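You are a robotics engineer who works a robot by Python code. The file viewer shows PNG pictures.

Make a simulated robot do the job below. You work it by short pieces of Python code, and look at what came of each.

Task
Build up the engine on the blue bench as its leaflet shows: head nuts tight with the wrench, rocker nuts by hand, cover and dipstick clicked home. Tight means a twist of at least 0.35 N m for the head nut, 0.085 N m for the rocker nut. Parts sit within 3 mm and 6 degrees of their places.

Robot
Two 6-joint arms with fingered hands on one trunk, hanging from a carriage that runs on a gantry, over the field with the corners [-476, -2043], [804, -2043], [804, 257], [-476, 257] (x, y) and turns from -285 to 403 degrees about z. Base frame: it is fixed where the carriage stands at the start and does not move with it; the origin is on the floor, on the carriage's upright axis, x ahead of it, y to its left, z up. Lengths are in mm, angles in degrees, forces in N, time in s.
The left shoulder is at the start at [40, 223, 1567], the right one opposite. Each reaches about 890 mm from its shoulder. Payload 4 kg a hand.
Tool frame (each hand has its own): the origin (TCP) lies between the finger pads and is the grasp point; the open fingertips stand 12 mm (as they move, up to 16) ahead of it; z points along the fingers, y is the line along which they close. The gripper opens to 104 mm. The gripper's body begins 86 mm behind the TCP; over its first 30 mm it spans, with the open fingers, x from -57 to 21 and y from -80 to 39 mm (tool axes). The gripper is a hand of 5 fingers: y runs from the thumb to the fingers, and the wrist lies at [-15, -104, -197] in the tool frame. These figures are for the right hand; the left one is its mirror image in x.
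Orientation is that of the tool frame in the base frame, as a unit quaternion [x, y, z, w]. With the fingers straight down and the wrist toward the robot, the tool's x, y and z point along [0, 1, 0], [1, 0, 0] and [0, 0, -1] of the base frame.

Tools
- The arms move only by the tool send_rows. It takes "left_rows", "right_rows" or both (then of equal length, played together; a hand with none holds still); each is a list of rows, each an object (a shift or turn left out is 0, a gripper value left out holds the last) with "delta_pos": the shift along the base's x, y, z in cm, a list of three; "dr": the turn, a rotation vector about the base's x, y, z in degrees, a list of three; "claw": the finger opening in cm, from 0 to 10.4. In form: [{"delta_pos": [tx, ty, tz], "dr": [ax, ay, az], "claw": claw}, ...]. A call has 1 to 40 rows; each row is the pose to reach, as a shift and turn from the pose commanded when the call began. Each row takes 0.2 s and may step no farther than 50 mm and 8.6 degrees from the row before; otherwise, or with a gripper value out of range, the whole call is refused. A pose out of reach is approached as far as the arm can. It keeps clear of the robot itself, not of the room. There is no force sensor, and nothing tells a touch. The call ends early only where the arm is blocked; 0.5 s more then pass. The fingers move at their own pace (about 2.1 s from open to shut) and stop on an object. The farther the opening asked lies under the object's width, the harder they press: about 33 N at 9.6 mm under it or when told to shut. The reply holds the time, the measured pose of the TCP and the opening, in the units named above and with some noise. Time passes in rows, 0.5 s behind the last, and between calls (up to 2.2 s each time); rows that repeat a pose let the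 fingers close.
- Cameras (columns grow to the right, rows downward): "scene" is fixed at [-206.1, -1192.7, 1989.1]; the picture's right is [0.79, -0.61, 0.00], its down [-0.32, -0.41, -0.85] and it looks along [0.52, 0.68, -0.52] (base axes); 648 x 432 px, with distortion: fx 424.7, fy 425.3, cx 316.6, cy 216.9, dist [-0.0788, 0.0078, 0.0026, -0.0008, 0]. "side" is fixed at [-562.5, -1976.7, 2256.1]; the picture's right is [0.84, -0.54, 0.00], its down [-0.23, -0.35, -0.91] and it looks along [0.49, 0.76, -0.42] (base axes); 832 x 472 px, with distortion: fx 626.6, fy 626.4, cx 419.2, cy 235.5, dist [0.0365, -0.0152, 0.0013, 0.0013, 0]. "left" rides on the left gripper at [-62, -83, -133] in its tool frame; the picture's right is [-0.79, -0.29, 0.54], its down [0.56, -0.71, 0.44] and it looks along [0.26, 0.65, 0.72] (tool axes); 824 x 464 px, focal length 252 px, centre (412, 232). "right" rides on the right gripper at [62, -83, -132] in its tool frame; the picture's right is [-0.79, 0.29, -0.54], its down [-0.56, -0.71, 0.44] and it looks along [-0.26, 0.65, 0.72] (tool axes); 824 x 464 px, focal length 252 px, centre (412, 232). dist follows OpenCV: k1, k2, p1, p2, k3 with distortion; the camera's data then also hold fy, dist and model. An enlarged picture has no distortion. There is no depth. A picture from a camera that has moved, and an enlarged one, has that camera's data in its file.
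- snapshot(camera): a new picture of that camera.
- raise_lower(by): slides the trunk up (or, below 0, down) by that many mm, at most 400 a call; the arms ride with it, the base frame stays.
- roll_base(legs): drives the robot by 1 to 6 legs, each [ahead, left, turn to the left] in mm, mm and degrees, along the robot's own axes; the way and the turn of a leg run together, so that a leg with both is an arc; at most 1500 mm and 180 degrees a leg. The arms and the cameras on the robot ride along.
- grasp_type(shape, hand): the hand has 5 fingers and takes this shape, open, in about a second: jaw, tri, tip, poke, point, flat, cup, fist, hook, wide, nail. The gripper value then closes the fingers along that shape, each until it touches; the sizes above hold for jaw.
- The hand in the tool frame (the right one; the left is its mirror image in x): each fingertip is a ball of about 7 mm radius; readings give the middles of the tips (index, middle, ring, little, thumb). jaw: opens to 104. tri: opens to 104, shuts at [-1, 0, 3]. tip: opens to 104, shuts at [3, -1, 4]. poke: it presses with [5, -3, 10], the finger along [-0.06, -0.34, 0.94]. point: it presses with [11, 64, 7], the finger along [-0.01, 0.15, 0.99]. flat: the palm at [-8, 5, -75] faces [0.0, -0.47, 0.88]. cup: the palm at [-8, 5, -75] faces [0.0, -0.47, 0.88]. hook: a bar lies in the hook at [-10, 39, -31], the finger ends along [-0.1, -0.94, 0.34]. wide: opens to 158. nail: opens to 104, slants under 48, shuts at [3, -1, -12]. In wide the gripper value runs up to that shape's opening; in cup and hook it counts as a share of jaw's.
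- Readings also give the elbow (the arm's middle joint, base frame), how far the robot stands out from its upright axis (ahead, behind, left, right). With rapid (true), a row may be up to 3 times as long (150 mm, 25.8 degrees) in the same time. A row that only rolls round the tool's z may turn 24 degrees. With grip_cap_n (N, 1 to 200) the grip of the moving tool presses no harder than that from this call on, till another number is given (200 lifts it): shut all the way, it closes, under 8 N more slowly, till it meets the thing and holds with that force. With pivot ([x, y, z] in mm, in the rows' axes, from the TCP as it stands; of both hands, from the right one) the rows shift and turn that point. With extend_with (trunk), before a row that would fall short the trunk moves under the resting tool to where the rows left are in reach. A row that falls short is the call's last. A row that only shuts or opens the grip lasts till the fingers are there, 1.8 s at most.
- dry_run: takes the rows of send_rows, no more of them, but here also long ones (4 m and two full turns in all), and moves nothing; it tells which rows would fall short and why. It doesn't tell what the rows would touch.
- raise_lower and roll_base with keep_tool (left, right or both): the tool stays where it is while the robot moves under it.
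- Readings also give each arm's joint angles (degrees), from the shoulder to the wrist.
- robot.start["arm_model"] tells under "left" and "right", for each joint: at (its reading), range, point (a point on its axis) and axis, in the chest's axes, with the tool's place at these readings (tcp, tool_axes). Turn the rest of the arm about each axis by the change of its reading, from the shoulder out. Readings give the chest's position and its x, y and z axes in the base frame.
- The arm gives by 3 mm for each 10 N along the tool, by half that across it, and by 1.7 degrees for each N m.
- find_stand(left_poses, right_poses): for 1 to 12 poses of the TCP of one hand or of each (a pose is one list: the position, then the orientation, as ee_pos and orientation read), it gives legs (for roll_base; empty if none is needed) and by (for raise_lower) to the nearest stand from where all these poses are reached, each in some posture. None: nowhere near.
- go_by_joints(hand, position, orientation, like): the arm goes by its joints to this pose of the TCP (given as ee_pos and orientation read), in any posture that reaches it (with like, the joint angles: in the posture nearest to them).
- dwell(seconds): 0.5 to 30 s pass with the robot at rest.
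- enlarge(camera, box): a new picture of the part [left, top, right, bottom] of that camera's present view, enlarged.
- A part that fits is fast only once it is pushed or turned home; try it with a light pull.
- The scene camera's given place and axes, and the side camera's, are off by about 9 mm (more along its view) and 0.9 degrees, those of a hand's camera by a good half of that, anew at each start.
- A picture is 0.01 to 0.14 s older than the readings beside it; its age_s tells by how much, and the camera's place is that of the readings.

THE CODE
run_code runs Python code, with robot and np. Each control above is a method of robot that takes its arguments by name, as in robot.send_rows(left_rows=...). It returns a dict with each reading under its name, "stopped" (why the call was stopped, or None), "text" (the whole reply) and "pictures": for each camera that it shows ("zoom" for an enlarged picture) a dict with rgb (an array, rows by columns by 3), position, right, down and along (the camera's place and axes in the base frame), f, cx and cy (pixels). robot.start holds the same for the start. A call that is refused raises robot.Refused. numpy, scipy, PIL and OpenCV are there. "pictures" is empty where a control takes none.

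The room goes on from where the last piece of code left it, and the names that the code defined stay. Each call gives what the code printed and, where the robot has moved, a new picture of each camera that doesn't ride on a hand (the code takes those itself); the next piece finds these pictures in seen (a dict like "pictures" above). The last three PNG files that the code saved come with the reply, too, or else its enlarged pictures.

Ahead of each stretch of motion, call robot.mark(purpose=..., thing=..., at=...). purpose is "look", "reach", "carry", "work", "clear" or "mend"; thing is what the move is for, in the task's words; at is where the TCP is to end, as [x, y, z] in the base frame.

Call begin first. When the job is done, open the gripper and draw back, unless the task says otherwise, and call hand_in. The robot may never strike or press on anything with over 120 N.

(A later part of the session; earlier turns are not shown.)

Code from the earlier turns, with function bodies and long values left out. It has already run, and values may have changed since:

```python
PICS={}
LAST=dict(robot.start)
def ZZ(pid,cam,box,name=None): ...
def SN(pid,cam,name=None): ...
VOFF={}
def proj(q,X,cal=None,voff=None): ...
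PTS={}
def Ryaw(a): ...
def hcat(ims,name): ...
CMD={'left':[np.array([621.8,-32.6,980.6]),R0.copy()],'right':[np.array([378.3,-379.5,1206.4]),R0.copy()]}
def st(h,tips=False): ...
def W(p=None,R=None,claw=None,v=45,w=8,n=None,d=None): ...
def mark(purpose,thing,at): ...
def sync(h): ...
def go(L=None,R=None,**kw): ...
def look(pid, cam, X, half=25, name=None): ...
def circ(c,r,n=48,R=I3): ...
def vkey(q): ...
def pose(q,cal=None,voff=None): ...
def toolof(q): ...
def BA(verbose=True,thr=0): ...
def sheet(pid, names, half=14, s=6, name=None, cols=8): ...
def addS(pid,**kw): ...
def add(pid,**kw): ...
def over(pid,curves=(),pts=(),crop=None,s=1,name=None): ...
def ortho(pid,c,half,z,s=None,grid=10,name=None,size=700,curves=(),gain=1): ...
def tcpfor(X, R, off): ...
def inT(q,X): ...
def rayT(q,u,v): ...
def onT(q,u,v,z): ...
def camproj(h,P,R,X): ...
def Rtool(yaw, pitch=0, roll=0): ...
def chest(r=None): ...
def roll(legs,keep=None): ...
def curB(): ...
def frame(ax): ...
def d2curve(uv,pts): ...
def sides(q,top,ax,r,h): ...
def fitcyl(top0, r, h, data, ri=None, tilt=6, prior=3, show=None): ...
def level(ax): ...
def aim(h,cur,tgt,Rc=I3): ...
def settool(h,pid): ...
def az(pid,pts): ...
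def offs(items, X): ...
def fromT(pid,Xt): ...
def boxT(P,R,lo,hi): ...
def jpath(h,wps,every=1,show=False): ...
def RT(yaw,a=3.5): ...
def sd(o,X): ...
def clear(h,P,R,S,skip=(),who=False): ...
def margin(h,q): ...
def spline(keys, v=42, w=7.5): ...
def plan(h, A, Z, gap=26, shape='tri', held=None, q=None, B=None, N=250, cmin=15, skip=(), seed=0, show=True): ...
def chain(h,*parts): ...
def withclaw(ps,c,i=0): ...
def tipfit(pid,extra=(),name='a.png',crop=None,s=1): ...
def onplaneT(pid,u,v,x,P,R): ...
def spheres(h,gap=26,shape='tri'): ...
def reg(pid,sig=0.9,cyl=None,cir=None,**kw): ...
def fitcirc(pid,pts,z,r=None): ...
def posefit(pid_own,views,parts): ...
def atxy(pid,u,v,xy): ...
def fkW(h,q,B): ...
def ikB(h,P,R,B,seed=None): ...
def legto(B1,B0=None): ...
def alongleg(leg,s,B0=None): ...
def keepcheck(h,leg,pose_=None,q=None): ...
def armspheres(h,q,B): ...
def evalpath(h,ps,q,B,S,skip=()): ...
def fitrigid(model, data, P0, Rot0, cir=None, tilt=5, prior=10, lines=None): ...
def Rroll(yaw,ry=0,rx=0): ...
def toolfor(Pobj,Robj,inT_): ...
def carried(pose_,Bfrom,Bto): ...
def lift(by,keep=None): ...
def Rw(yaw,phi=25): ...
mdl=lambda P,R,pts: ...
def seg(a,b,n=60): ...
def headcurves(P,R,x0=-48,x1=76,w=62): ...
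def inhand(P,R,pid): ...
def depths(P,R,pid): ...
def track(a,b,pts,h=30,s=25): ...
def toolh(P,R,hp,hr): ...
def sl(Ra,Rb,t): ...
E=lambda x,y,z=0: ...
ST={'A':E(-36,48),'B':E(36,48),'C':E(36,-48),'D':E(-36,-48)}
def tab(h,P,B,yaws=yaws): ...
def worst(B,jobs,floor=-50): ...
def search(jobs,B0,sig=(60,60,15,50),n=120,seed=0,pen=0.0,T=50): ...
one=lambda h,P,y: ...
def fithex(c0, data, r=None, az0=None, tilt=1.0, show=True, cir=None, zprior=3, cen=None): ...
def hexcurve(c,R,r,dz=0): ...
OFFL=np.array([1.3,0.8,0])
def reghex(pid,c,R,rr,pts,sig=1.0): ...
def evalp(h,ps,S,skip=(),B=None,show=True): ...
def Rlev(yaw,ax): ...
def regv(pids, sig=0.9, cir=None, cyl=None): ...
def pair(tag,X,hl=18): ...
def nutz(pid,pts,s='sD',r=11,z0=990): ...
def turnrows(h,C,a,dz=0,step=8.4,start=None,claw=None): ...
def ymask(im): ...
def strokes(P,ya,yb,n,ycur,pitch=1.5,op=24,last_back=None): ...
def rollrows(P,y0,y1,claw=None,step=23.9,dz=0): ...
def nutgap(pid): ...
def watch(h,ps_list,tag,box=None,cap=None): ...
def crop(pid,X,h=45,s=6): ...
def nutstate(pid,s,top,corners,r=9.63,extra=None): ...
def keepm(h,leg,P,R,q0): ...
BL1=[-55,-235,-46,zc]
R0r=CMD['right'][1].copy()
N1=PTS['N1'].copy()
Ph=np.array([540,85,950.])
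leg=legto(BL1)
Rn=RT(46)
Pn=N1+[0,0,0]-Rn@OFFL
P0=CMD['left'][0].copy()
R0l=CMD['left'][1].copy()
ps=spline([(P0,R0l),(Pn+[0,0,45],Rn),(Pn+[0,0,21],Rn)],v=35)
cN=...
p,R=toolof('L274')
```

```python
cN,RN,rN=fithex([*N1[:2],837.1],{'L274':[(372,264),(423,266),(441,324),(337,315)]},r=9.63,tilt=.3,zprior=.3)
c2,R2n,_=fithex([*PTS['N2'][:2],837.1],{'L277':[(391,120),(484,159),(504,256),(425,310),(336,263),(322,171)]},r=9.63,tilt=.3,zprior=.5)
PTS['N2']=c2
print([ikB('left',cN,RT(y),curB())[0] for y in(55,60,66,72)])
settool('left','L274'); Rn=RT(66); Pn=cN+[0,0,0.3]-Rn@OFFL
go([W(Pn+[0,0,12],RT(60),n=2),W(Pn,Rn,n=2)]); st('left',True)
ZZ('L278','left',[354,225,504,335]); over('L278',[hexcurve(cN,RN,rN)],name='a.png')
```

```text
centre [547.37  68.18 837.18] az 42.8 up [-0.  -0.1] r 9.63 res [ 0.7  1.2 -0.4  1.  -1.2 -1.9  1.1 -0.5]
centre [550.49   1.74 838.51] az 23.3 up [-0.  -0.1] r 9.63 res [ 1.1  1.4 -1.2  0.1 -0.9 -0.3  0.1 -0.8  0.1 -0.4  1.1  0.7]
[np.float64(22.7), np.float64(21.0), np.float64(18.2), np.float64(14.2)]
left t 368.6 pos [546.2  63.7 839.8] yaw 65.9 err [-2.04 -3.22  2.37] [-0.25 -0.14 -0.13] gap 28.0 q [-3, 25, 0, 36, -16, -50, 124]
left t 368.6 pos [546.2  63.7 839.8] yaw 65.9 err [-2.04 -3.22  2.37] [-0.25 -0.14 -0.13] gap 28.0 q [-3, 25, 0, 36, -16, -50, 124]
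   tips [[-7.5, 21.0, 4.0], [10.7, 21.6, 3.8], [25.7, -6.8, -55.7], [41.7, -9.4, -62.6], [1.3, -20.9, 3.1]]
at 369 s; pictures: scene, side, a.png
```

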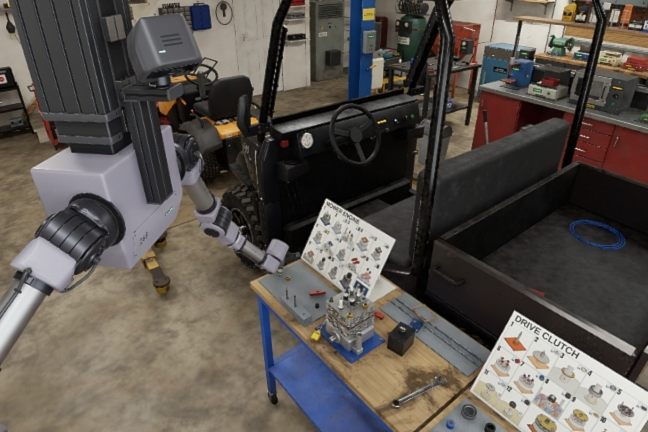

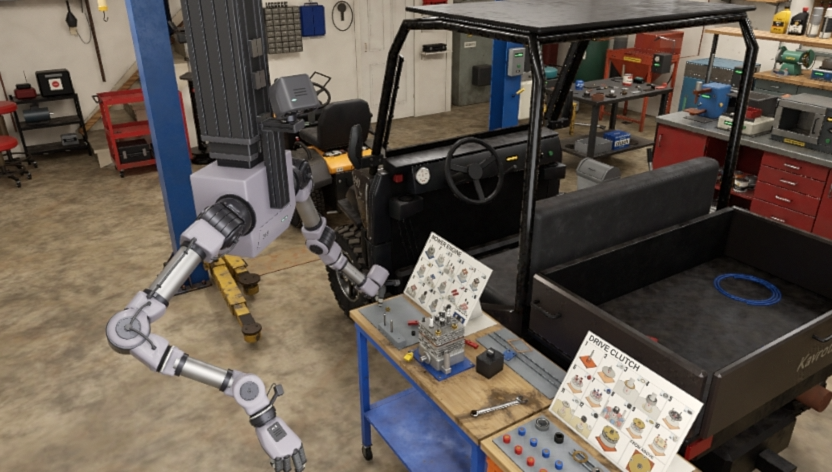

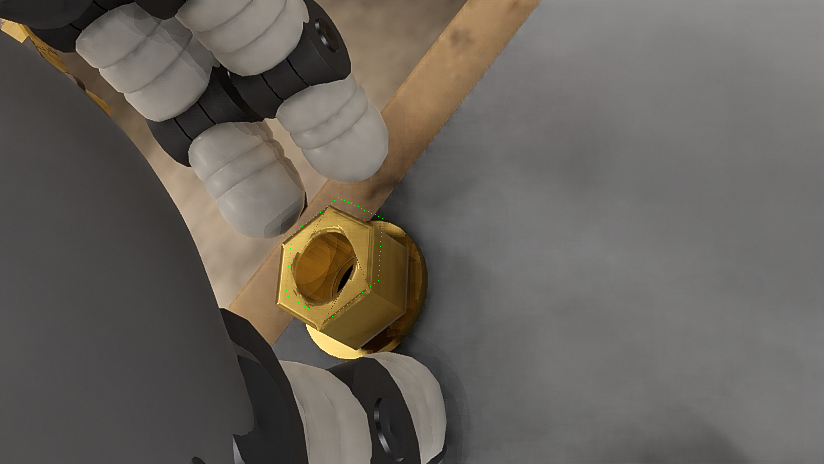

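```python
reghex('L278',cN,RN,rN,[(330,205),(372,227),(367,292),(320,330),(277,305),(282,243)])
p,R=toolof('L278'); print(p,Pn,R.T@(cN-p)); settool('left','L278')
d=Pn-p; d[2]=max(d[2],-1.0)
go([W(d=d,n=1),W(claw=0,n=1),W(n=1)],cap=12); st('left',True)
mark('carry','head nut',(ST['A']+[0,0,18]).tolist())
go([W(d=[0,0,8],n=1),W(d=[0,0,22],n=1)]); st('left',True)
ZZ('L279','left',[354,225,504,335],'a.png')
```

```text
L278 off [ 1.89  0.05 -0.28] res [-0.4  0.7  0.4  0.2  0.9 -0.9 -0.8 -0.2 -0.4 -0.5  0.5  0.4]
[547.95  64.97 839.  ] [548.24  66.92 837.43] [1.84 2.58 1.97]
left t 370.3 pos [547.6  68.7 838.7] yaw 65.9 err [-0.64  1.78  0.7 ] [-0.25 -0.14 -0.13] gap 9.3 q [-3, 25, 0, 36, -16, -50, 124]
left t 370.3 pos [547.6  68.7 838.7] yaw 65.9 err [-0.64  1.78  0.7 ] [-0.25 -0.14 -0.13] gap 9.3 q [-3, 25, 0, 36, -16, -50, 124]
   tips [[-5.9, 8.7, 4.3], [10.5, 11.1, 3.5], [25.7, -6.4, -56.9], [41.9, -9.4, -64.1], [0.2, -15.2, 3.0]]
left t 371.2 pos [544.6  66.  866.3] yaw 65.9 err [-3.64 -0.92 -1.7 ] [-0.02 -0.18 -0.15] gap 8.6 q [-10, 28, 0, 51, -11, -58, 122]
left t 371.2 pos [544.6  66.  866.3] yaw 65.9 err [-3.64 -0.92 -1.7 ] [-0.02 -0.18 -0.15] gap 8.6 q [-10, 28, 0, 51, -11, -58, 122]
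   tips [[-5.9, 8.7, 4.3], [10.5, 11.1, 3.5], [27.6, -5.3, -64.0], [42.1, -8.7, -69.5], [0.4, -14.0, 3.1]]
at 371 s; pictures: scene, side, a.png
```

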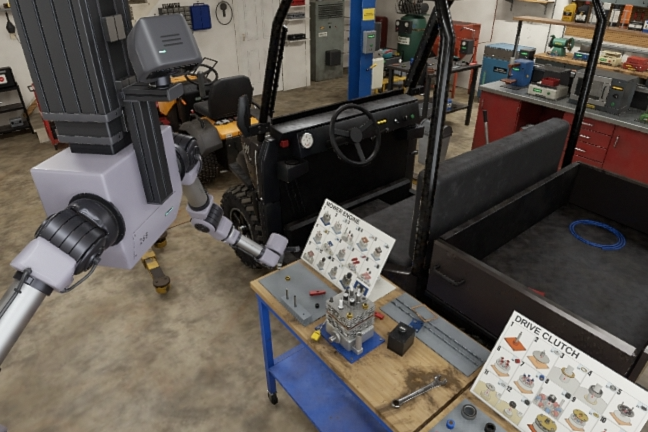

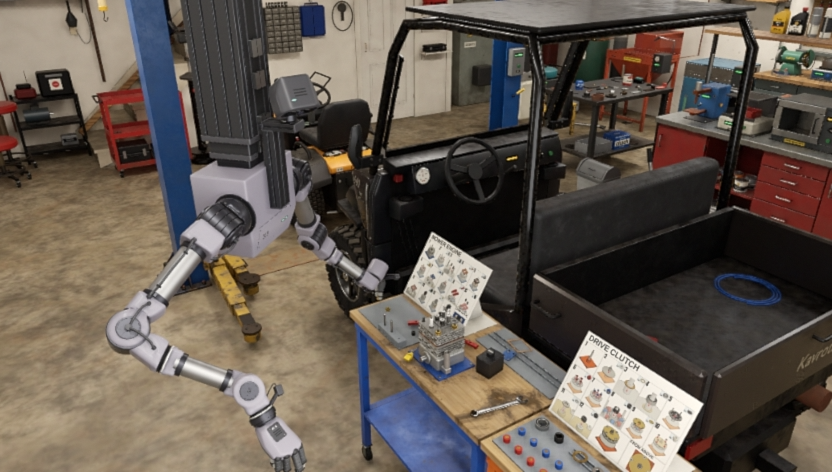

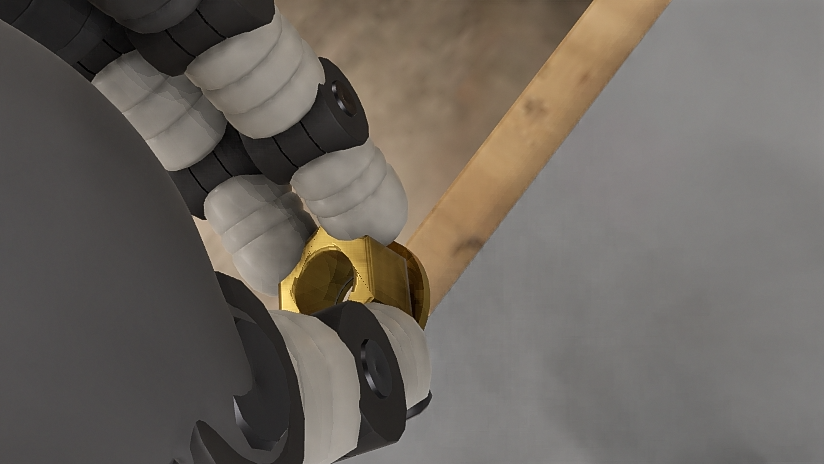

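```python
p,R=toolof('L279')
c,Rh,rr=fithex(p+R@[2,-1,1],{'L279':[(321,226),(279,286)]},r=9.63,az0=42,tilt=4,zprior=.7,cir={'L279':[(-11.3,11,[(400,246),(424,272),(431,300)]),(0,5.4,[(320,250),(293,285),(352,262),(340,302)])]})
nT=R.T@(c-p); nA=R.T@Rh[:,2]; print(nT,nA)
nA=np.array([nA[0]*.5,0.08,-1])
Rd=Rlev(25,nA); Pd=np.array([*PTS['sA'][:2],996.3+11.5+10])-Rd@nT
sync('left'); P0=CMD['left'][0].copy(); R0l=CMD['left'][1].copy()
keys=[(P0,R0l),(P0+[-2,-15,50],RT(62)),(np.array([525,-110,1000.]),RT(48)),(np.array([505,-270,1036.]),RT(31)),(Pd+[0,14,12],Rd)]
ps=spline(keys)+[(Pd,Rd,None)]; SL=np.vstack([spheres('left',10),[[2,-1,6,10]]]); evalp('left',ps,SL,show=False)
go(ps); st('left',True)
ZZ('L280','left',[354,225,504,335],'a.png'); SN('L281','left','b.png')
look('S280','scene',PTS['sA']+[0,0,8],30); look('D280','side',PTS['sA']+[0,0,8],30)
hcat([crop('S280',PTS['sA']+[0,0,8]),crop('D280',PTS['sA']+[0,0,8])],'c.png')
```

```text
centre [544.95  65.05 867.43] az 58.0 up [1.1 6.4] r 9.63 res [-1.2  0.8 -0.1 -7.   0.1 -0.7  1.8  0.5  2.  -0.1 -0.2]
[ 2.06 -0.27  0.78] [ 0.02  0.17 -0.99]
min margin 7.9 max step 15 min clear 6.6
left t 374.4 pos [ 501.6 -351.6 1023.7] yaw 25.1 err [-0.7   0.72  5.12] [0.02 0.2  0.11] gap 8.4 q [6, -6, 0, 81, -47, -77, 80]
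left t 374.4 pos [ 501.6 -351.6 1023.7] yaw 25.1 err [-0.7   0.72  5.12] [0.02 0.2  0.11] gap 8.4 q [6, -6, 0, 81, -47, -77, 80]
   tips [[-6.2, 8.0, 3.9], [10.5, 11.1, 3.5], [27.5, -4.7, -65.9], [43.5, -7.3, -70.0], [0.9, -14.3, 3.5]]
S280 crop [278, 169, 368, 259] scale 6
D280 crop [372, 191, 462, 281] scale 6
at 374 s; pictures: scene, side, a.png, b.png, c.png
```

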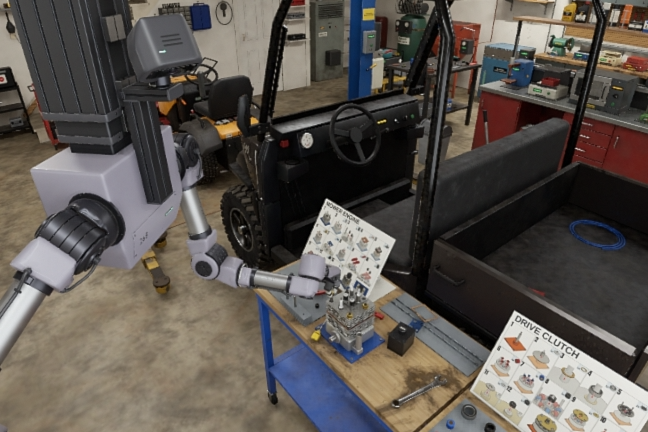

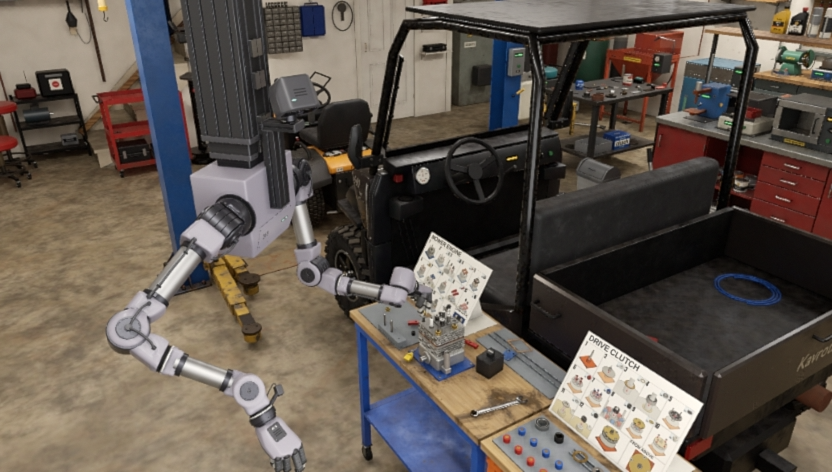

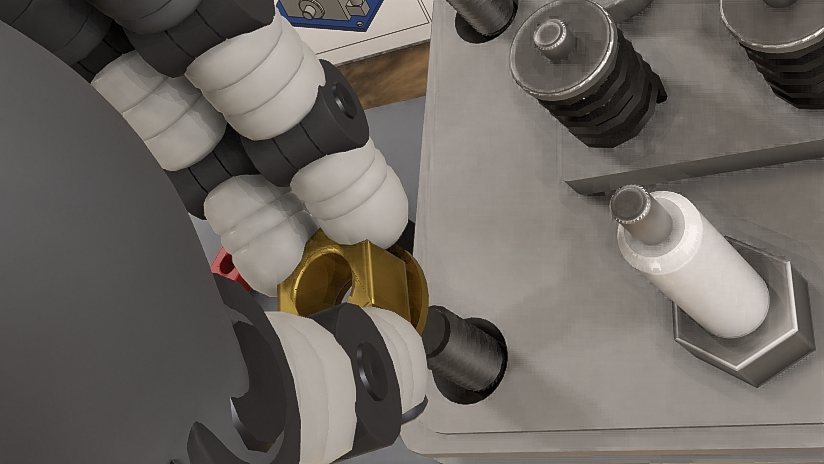

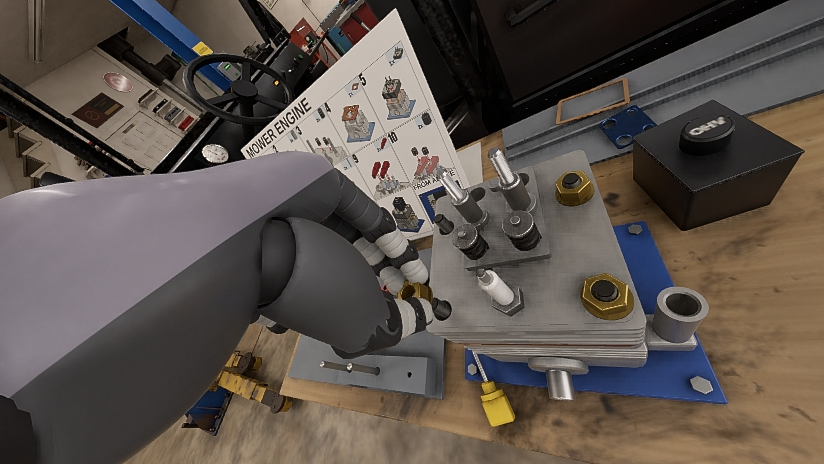

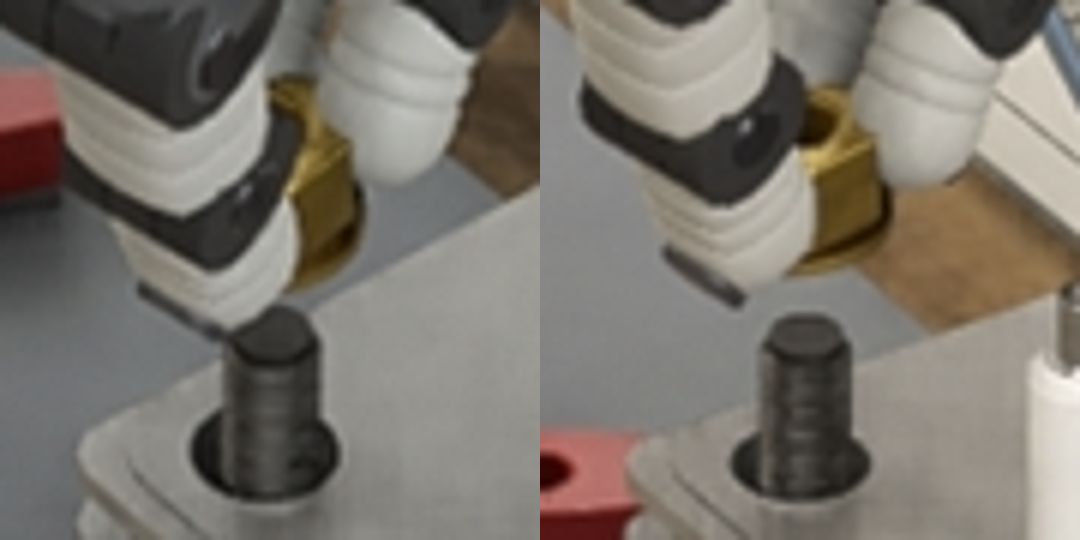

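```python
ZZ('L282','left',[420,135,650,265],'a.png'); ZZ('L283','left',[540,265,770,405],'b.png'); ZZ('L284','left',[545,65,705,155]); ZZ('L285','left',[430,335,600,435]); ZZ('L286','left',[620,90,824,240])
look('S281','scene',PTS['sA']+[0,0,8],30)
hcat([crop('S280',PTS['sA']+[0,0,14],25,12),crop('D280',PTS['sA']+[0,0,14],25,12)],'c.png')
```

```text
S280 crop [299, 181, 349, 231] scale 12
D280 crop [392, 203, 442, 253] scale 12
at 374 s; pictures: a.png, b.png, c.png
```

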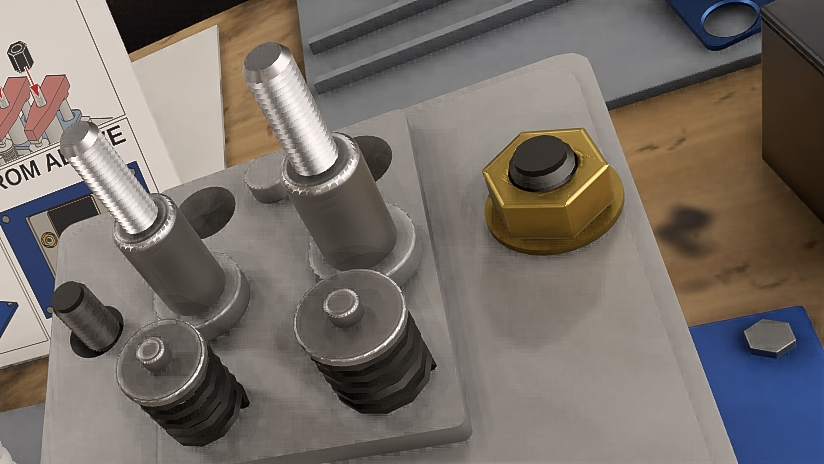

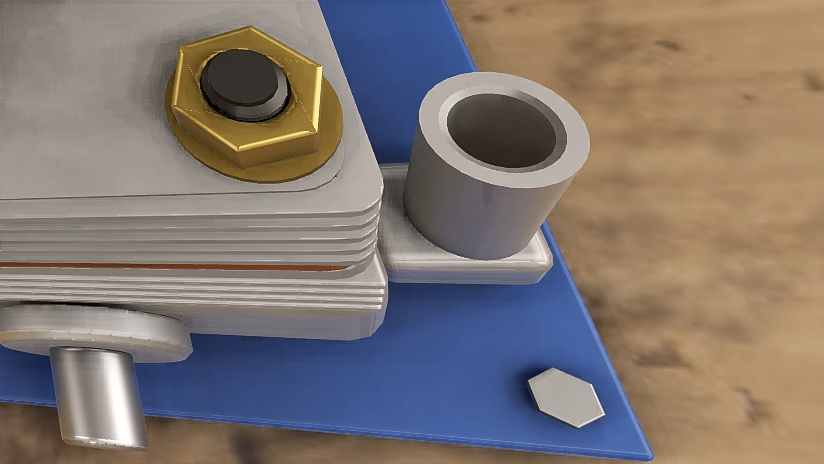

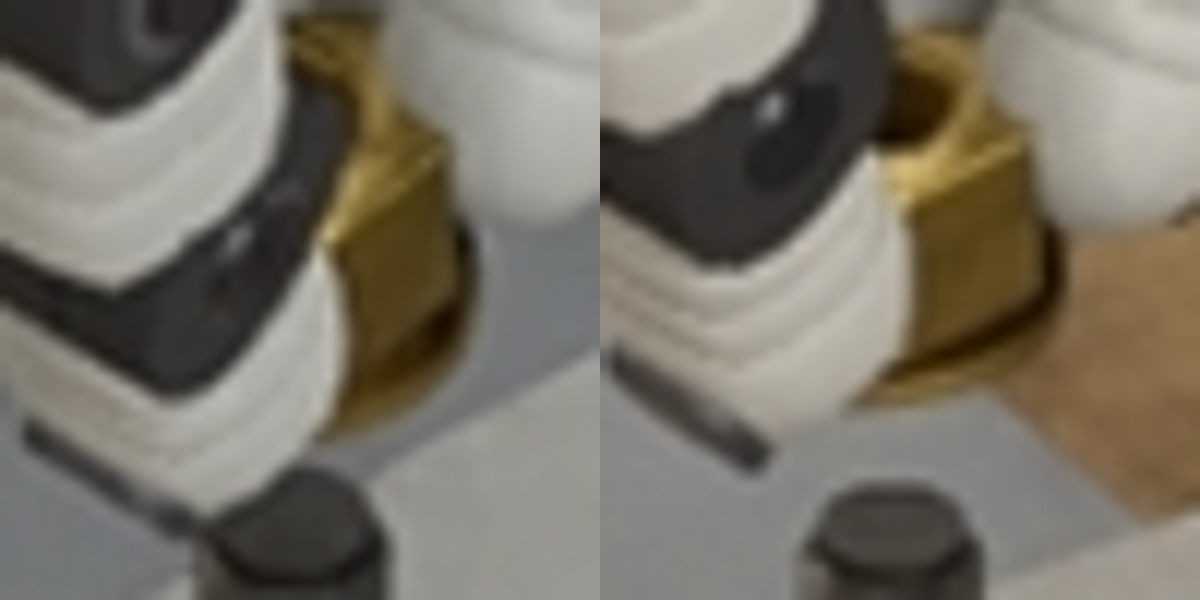

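```python
add('L282',sB=(68,297),sC=(541,156),bBR=(770,335),Fv1=(149,349),Fv2=(340,302),Fr1=(74,134),Fr2=(263,56)); add('L283',sD=(241,77),tube=(504,129),bFR=(566,398))
regv(['L282','L283','L280'])
def cp(o,s,off=0,d=(0,0)): return lambda u,v:np.array([o[0]+(u-off)/s,o[1]+v/s])-np.array(d)-.5
dD=cp((392,203),12,600)(893,527)+.5-proj('D280',PTS['sA']); dS=cp((299,181),12)(293,520)+.5-proj('S280',PTS['sA']); print(dD,dS)
fD=cp((392,203),12,600,dD); fS=cp((299,181),12,0,dS)
p,R=toolof('L280'); print(p)
c,Rh,rr=fithex(p+R@nT,{'L280':[(279,287),(374,303)],'D280':[fD(1030,138),fD(905,207)],'S280':[fS(445,155),fS(325,240)]},r=9.63,az0=17,tilt=8,cir={'L280':[(-11.3,11,[(400,249),(423,275),(429,303)]),(0,5.4,[(320,252),(292,287),(351,264),(345,298)])],'D280':[(-11.3,11,[fD(860,405),fD(950,392),fD(1030,345)]),(-10.5,11,[fD(1065,275)])],'S280':[(-11.3,11,[fS(330,440),fS(410,405),fS(470,320)])]})
print('in tool',R.T@(c-p),'axis in tool',R.T@Rh[:,2],'bottom',c-11.3*Rh[:,2],'stud',PTS['sA'])
over('L280',[hexcurve(c,Rh,rr),(circ(c-Rh[:,2]*11.3,11,60,Rh),(255,0,0)),(circ(c,5.4,40,Rh),(0,255,255)),(circ(PTS['sA'],4.2,40),(255,255,0))],crop=(250,200,520,410),s=3,name='a.png')
```

```text
L282 off [-0.55  0.47 -1.12] [-0.01 -0.01 -0.01] res [-2.4 -0.7 -1.5 -2.2  0.1 -0.7  0.7  2.5  1.7  1.7  1.  -0.6  0.5 -0.3 -2.   0.6 -2.   0.3  1.9  0. ]
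[-0.57 -0.48] [-0.39 -0.63]
[ 502.48 -349.89 1021.85]
centre [ 500.   -348.44 1021.33] az 13.2 up [0.2 0.4] r 9.63 res [-0.9 -6.1 -0.5 -0.7  0.2 -0.5  0.  -0.3  0.2 -1.   0.2  0.   0.2 -0.2  0.5  2.9  2.5  1.  -3.2 -0.1 -0.1 -0.4  0.   0.1 -0.  -0.2]
in tool [ 2.36 -1.67  0.42] axis in tool [ 0.02  0.09 -1.  ] bottom [ 499.95 -348.52 1010.03] stud [ 501.24 -350.53  996.36]
at 374 s; pictures: a.png
```

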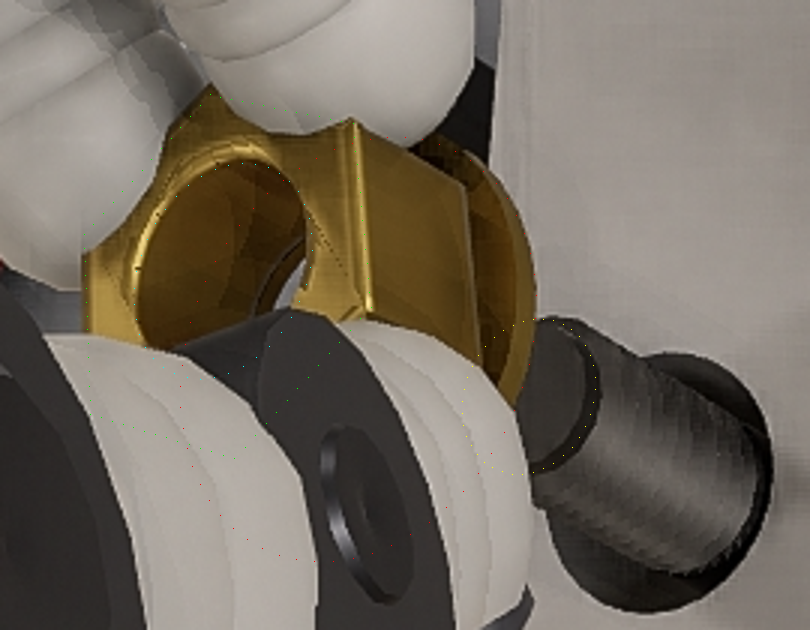

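```python
nT=R.T@(c-p); nA=np.array([0.02,0.085,-1]); settool('left','L280')
Rd=Rlev(25,nA); Pd=np.array([*PTS['sA'][:2],996.3+11.3])-Rd@nT
go([W(Pd+[0,0,3],Rd,n=2),W(Pd-[0,0,4],n=2),W(Pd-[0,0,12.5],n=2)]); st('left',True)
ZZ('L287','left',[354,225,504,335],'a.png'); look('S287','scene',PTS['sA']+[0,0,8],30); look('D287','side',PTS['sA']+[0,0,8],30)
hcat([crop('S287',PTS['sA']),crop('D287',PTS['sA'])],'c.png')
S24=spheres('left',24)
print([(y,)+clear('left',np.array([*PTS['sA'][:2],995]),Ryaw(y),S24,skip=('sA','engine'),who=True) for y in(-50,-44,-40,70,75,80)])
```

```text
left t 376.0 pos [ 505.1 -353.6  999.7] yaw 25.1 err [ 1.39 -1.61  4.08] [ 0.04 -0.12  0.1 ] gap 9.5 q [7, -6, 0, 74, -48, -74, 84]
left t 376.0 pos [ 505.1 -353.6  999.7] yaw 25.1 err [ 1.39 -1.61  4.08] [ 0.04 -0.12  0.1 ] gap 9.5 q [7, -6, 0, 74, -48, -74, 84]
   tips [[-5.9, 6.0, 2.1], [9.6, 10.4, 2.6], [27.5, -4.7, -65.9], [43.5, -7.3, -70.0], [0.8, -16.6, 2.3]]
S287 crop [278, 179, 368, 269] scale 6
D287 crop [371, 202, 461, 292] scale 6
[(-50, np.float64(-0.6), 'v1'), (-44, np.float64(0.9), 'v1'), (-40, np.float64(2.4), 'v1'), (70, np.float64(6.3), 'plug'), (75, np.float64(4.0), 'plug'), (80, np.float64(2.1), 'plug')]
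at 376 s; pictures: scene, side, a.png, c.png
```

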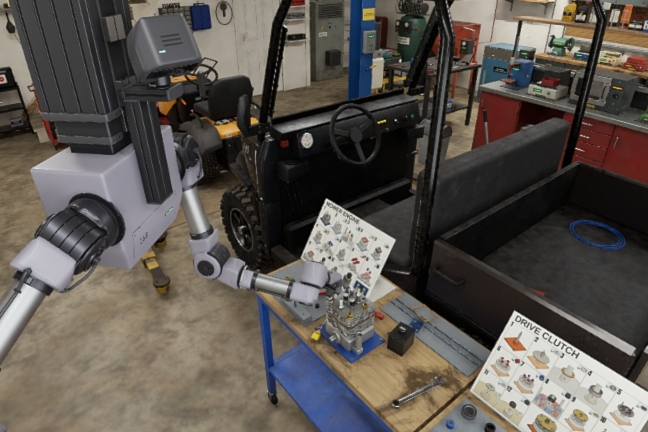

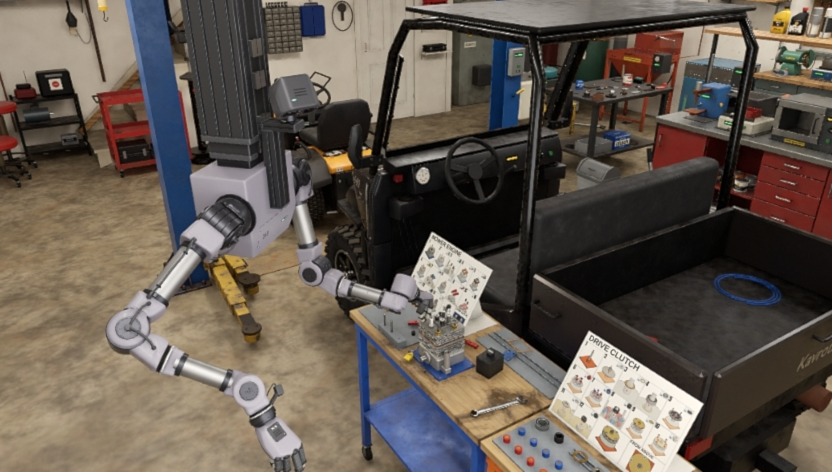

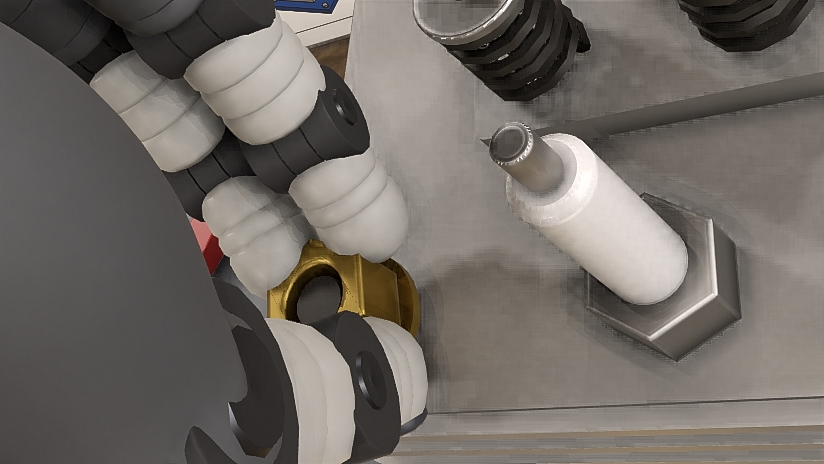

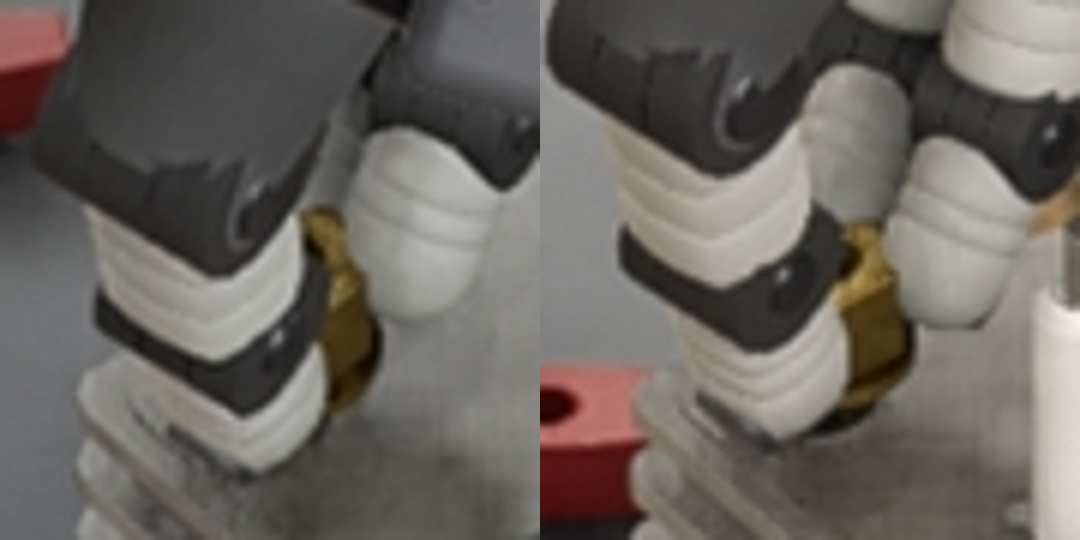

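```python
mark('work','head nut',(ST['A']+[0,0,15]).tolist())
ps=turnrows('left',PTS['sA']+[-1,1.2,0],-66,dz=1.0)
PA=np.array([PTS['sA'][0]-1,PTS['sA'][1]+1.2,995.5])
ps+=[(ps[-1][0],ps[-1][1],24),(PA,Ryaw(-39),24)]+rollrows(PA,-39,0)
go(ps,cap=12); st('left',True)
ZZ('L288','left',[354,225,504,335],'a.png')
```

```text
left t 379.6 pos [ 500.6 -351.3  994.8] yaw 0.2 err [ 0.36 -1.97 -0.7 ] [0.   0.32 0.16] gap 25.6 q [0, -1, 0, 86, -31, -63, 57]
left t 379.6 pos [ 500.6 -351.3  994.8] yaw 0.2 err [ 0.36 -1.97 -0.7 ] [0.   0.32 0.16] gap 25.6 q [0, -1, 0, 86, -31, -63, 57]
   tips [[-6.8, 18.9, 3.3], [9.5, 19.3, 3.7], [26.5, -7.7, -54.0], [41.7, -8.8, -61.9], [-0.5, -20.0, 3.0]]
at 380 s; pictures: scene, side, a.png
```

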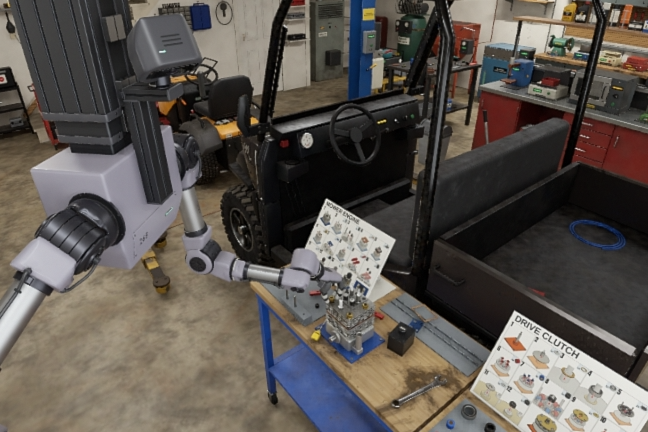

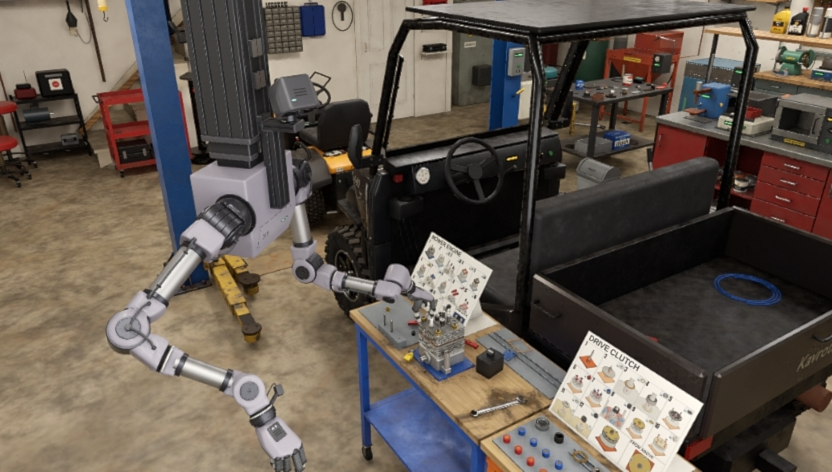

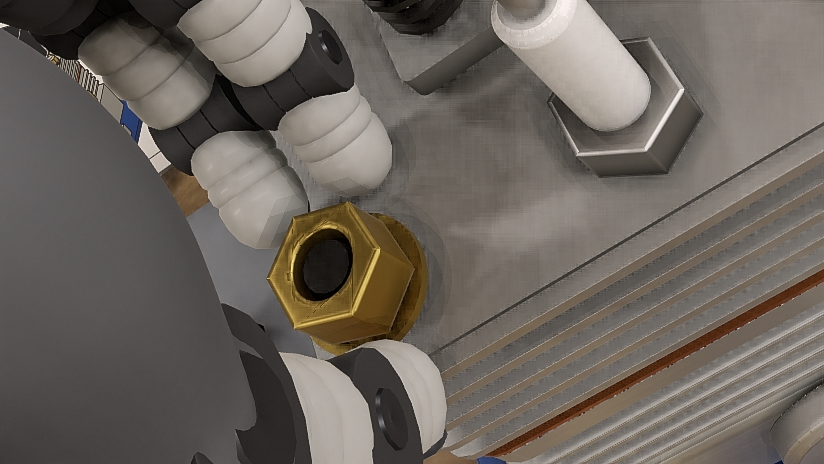

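```python
nutstate('L288','sA',(326,266),[(348,202),(381,250),(354,315),(296,330),(267,278),(294,217)])
p,R=toolof('L288'); PA=CMD['left'][0]+[0.3,0.8,1.5]
ps=[(PA,Ryaw(7),None)]+strokes(PA,75,-44,3,7,op=24); PA2=PA-[0,0,1.4]
ps+=[(PA2,Ryaw(-37),None)]+strokes(PA2,75,-44,3,-37,op=24,last_back=0)
go(ps,cap=12); st('left',True)
ZZ('L289','left',[354,225,504,335],'a.png')
```

```text
L288 off [-1.89 -0.03 -0.75] [-0.01  0.02  0.01] res [0.1 0.1]
nut top - stud top 0.93 az 12.3 rms 1.0 tool-stud [ 0.2  0.5 -3.1]
left t 406.5 pos [ 502.6 -349.4  994.1] yaw -0.0 err [ 2.06 -0.87 -1.5 ] [ 0.16 -0.32  0.  ] gap 26.7 q [0, -1, 0, 86, -32, -62, 57]
left t 406.5 pos [ 502.6 -349.4  994.1] yaw -0.0 err [ 2.06 -0.87 -1.5 ] [ 0.16 -0.32  0.  ] gap 26.7 q [0, -1, 0, 86, -32, -62, 57]
   tips [[-6.6, 19.5, 4.5], [10.4, 19.7, 4.4], [26.5, -7.7, -54.0], [42.2, -9.8, -62.0], [-0.5, -20.0, 3.0]]
at 406 s; pictures: scene, side, a.png
```

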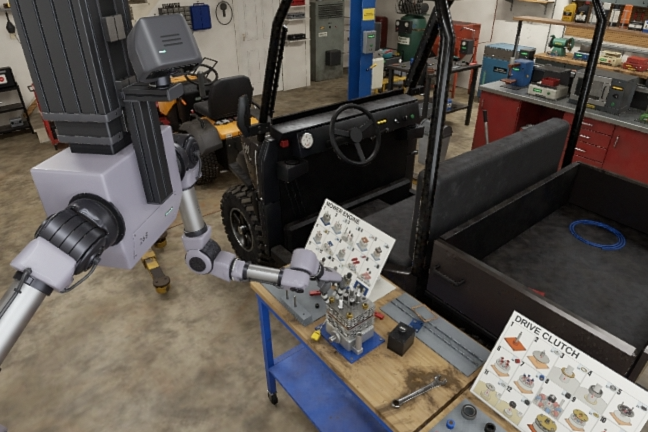

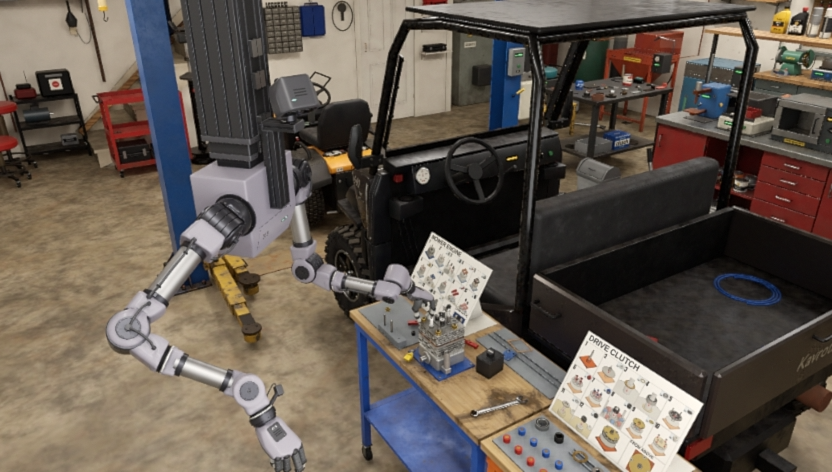

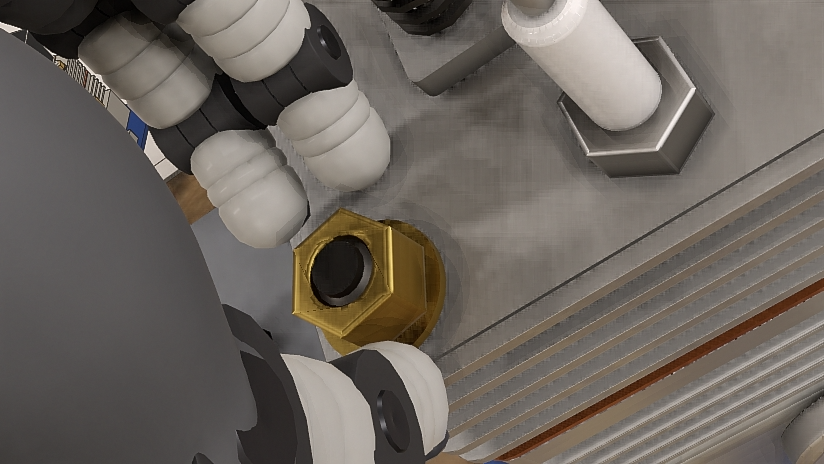

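```python
z,az=nutstate('L289','sA',(337,266),[(340,207),(389,226),(392,292),(343,337),(293,314),(293,250)])
PA=CMD['left'][0]+[-0.4,-0.6,-0.4]
n=5 if z-PTS['sA'][2]>-2.4 else 4
ps=[(PA,Ryaw(7),None)]+strokes(PA,75,-44,n,7,op=24,last_back=0)
go(ps,cap=12); st('left',True)
ZZ('L290','left',[354,225,504,335],'a.png')
look('D290','side',E(0,0,10),30); hcat([crop('D290',PTS['sA']),crop('D290',PTS['sD'])],'c.png')
```

```text
L289 off [-0.65 -0.02 -0.38] [-0.    0.01  0.  ] res [0.  0.1]
nut top - stud top -1.22 az 41.1 rms 1.5 tool-stud [ 1.   2.  -0.6]
left t 427.5 pos [ 501.4 -350.1  995.3] yaw 0.2 err [ 1.26 -0.97  0.1 ] [-0.08  0.24  0.16] gap 25.9 q [0, -1, 0, 86, -31, -63, 57]
left t 427.5 pos [ 501.4 -350.1  995.3] yaw 0.2 err [ 1.26 -0.97  0.1 ] [-0.08  0.24  0.16] gap 25.9 q [0, -1, 0, 86, -31, -63, 57]
   tips [[-6.8, 19.3, 4.3], [9.7, 18.3, 4.1], [26.1, -6.8, -55.8], [42.2, -9.8, -62.0], [-0.5, -20.0, 3.0]]
D290 crop [280, 167, 370, 257] scale 6
D290 crop [366, 240, 456, 330] scale 6
at 427 s; pictures: scene, side, a.png, c.png
```

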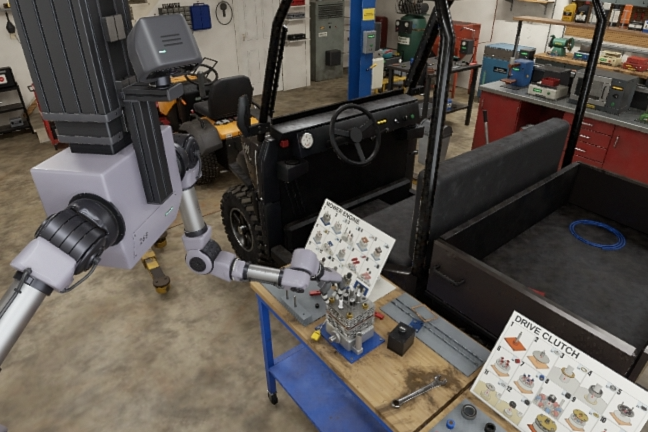

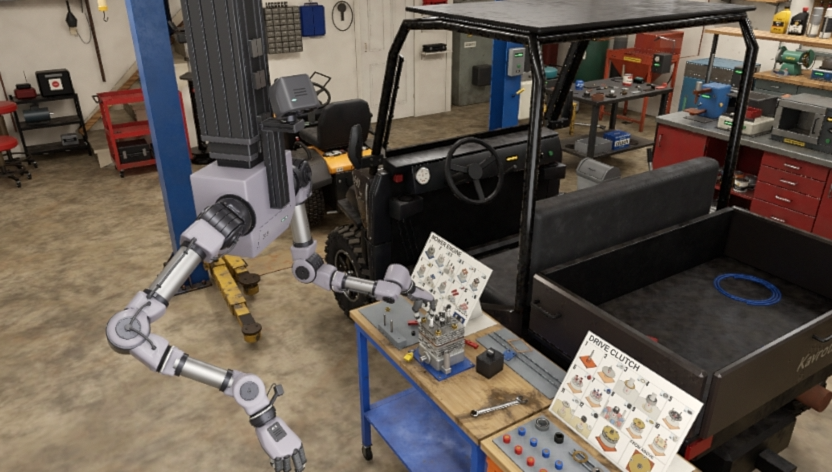

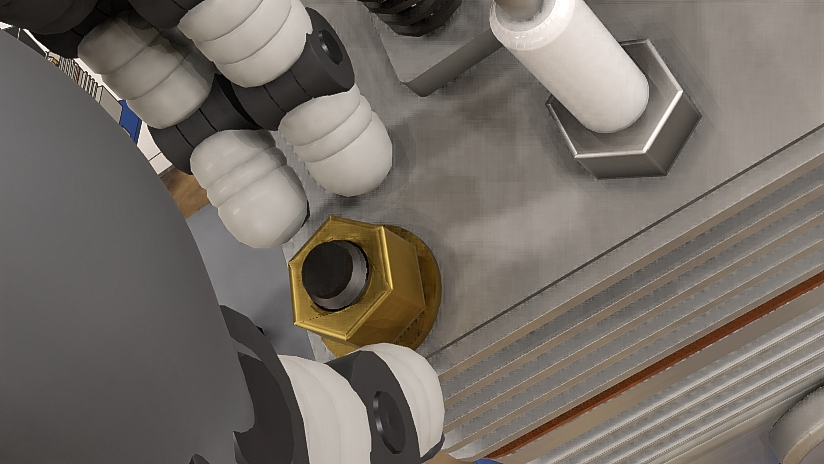

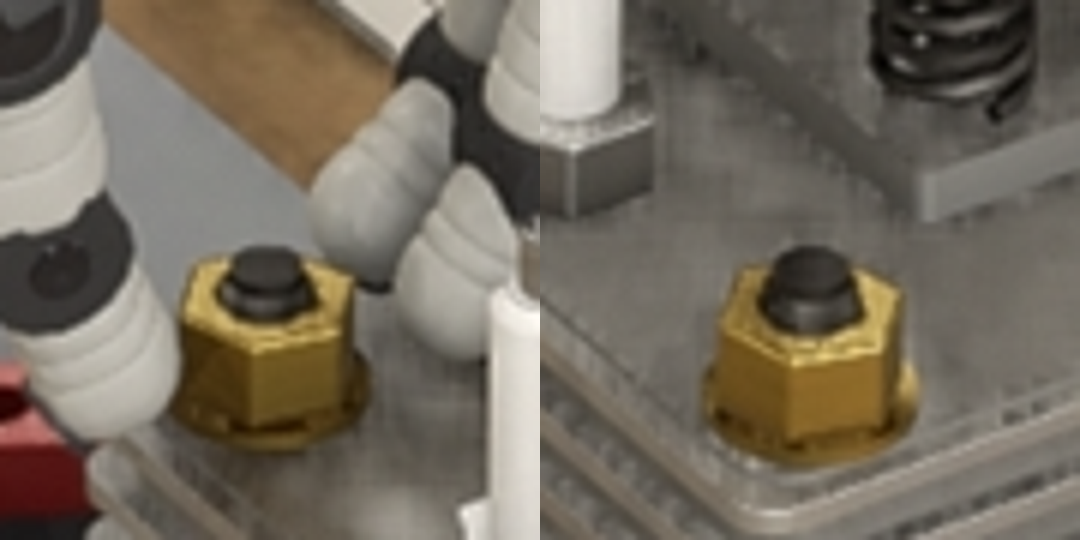

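```python
z,az=nutstate('L290','sA',(327,270),[(330,214),(383,225),(393,290),(347,341),(294,324),(288,262)])
PA=CMD['left'][0]+[0,0,-1.0]
ps=[(PA,Ryaw(7),None)]+strokes(PA,75,-44,2,7,op=24,last_back=0)
go(ps,cap=12); st('left',True)
ZZ('L291','left',[354,225,504,335],'a.png')
look('D291','side',E(0,0,10),30); hcat([crop('D291',PTS['sA']),crop('D291',PTS['sD'])],'c.png')
```

```text
L290 off [-0.93  0.17 -0.39] [-0.    0.01  0.01] res [0.  0.1]
nut top - stud top -2.94 az 48.1 rms 1.7 tool-stud [ 0.2 -0.1  1.9]
left t 436.7 pos [ 502.2 -350.1  994.4] yaw -0.2 err [ 2.06 -0.97  0.2 ] [-0.08  0.24 -0.24] gap 22.1 q [0, -1, 0, 86, -31, -62, 57]
left t 436.7 pos [ 502.2 -350.1  994.4] yaw -0.2 err [ 2.06 -0.97  0.2 ] [-0.08  0.24 -0.24] gap 22.1 q [0, -1, 0, 86, -31, -62, 57]
   tips [[-6.8, 19.3, 4.3], [9.7, 20.2, 3.8], [26.1, -6.8, -55.8], [42.2, -9.8, -62.0], [-0.5, -20.0, 3.0]]
D291 crop [280, 167, 370, 257] scale 6
D291 crop [366, 240, 456, 330] scale 6
at 437 s; pictures: scene, side, a.png, c.png
```

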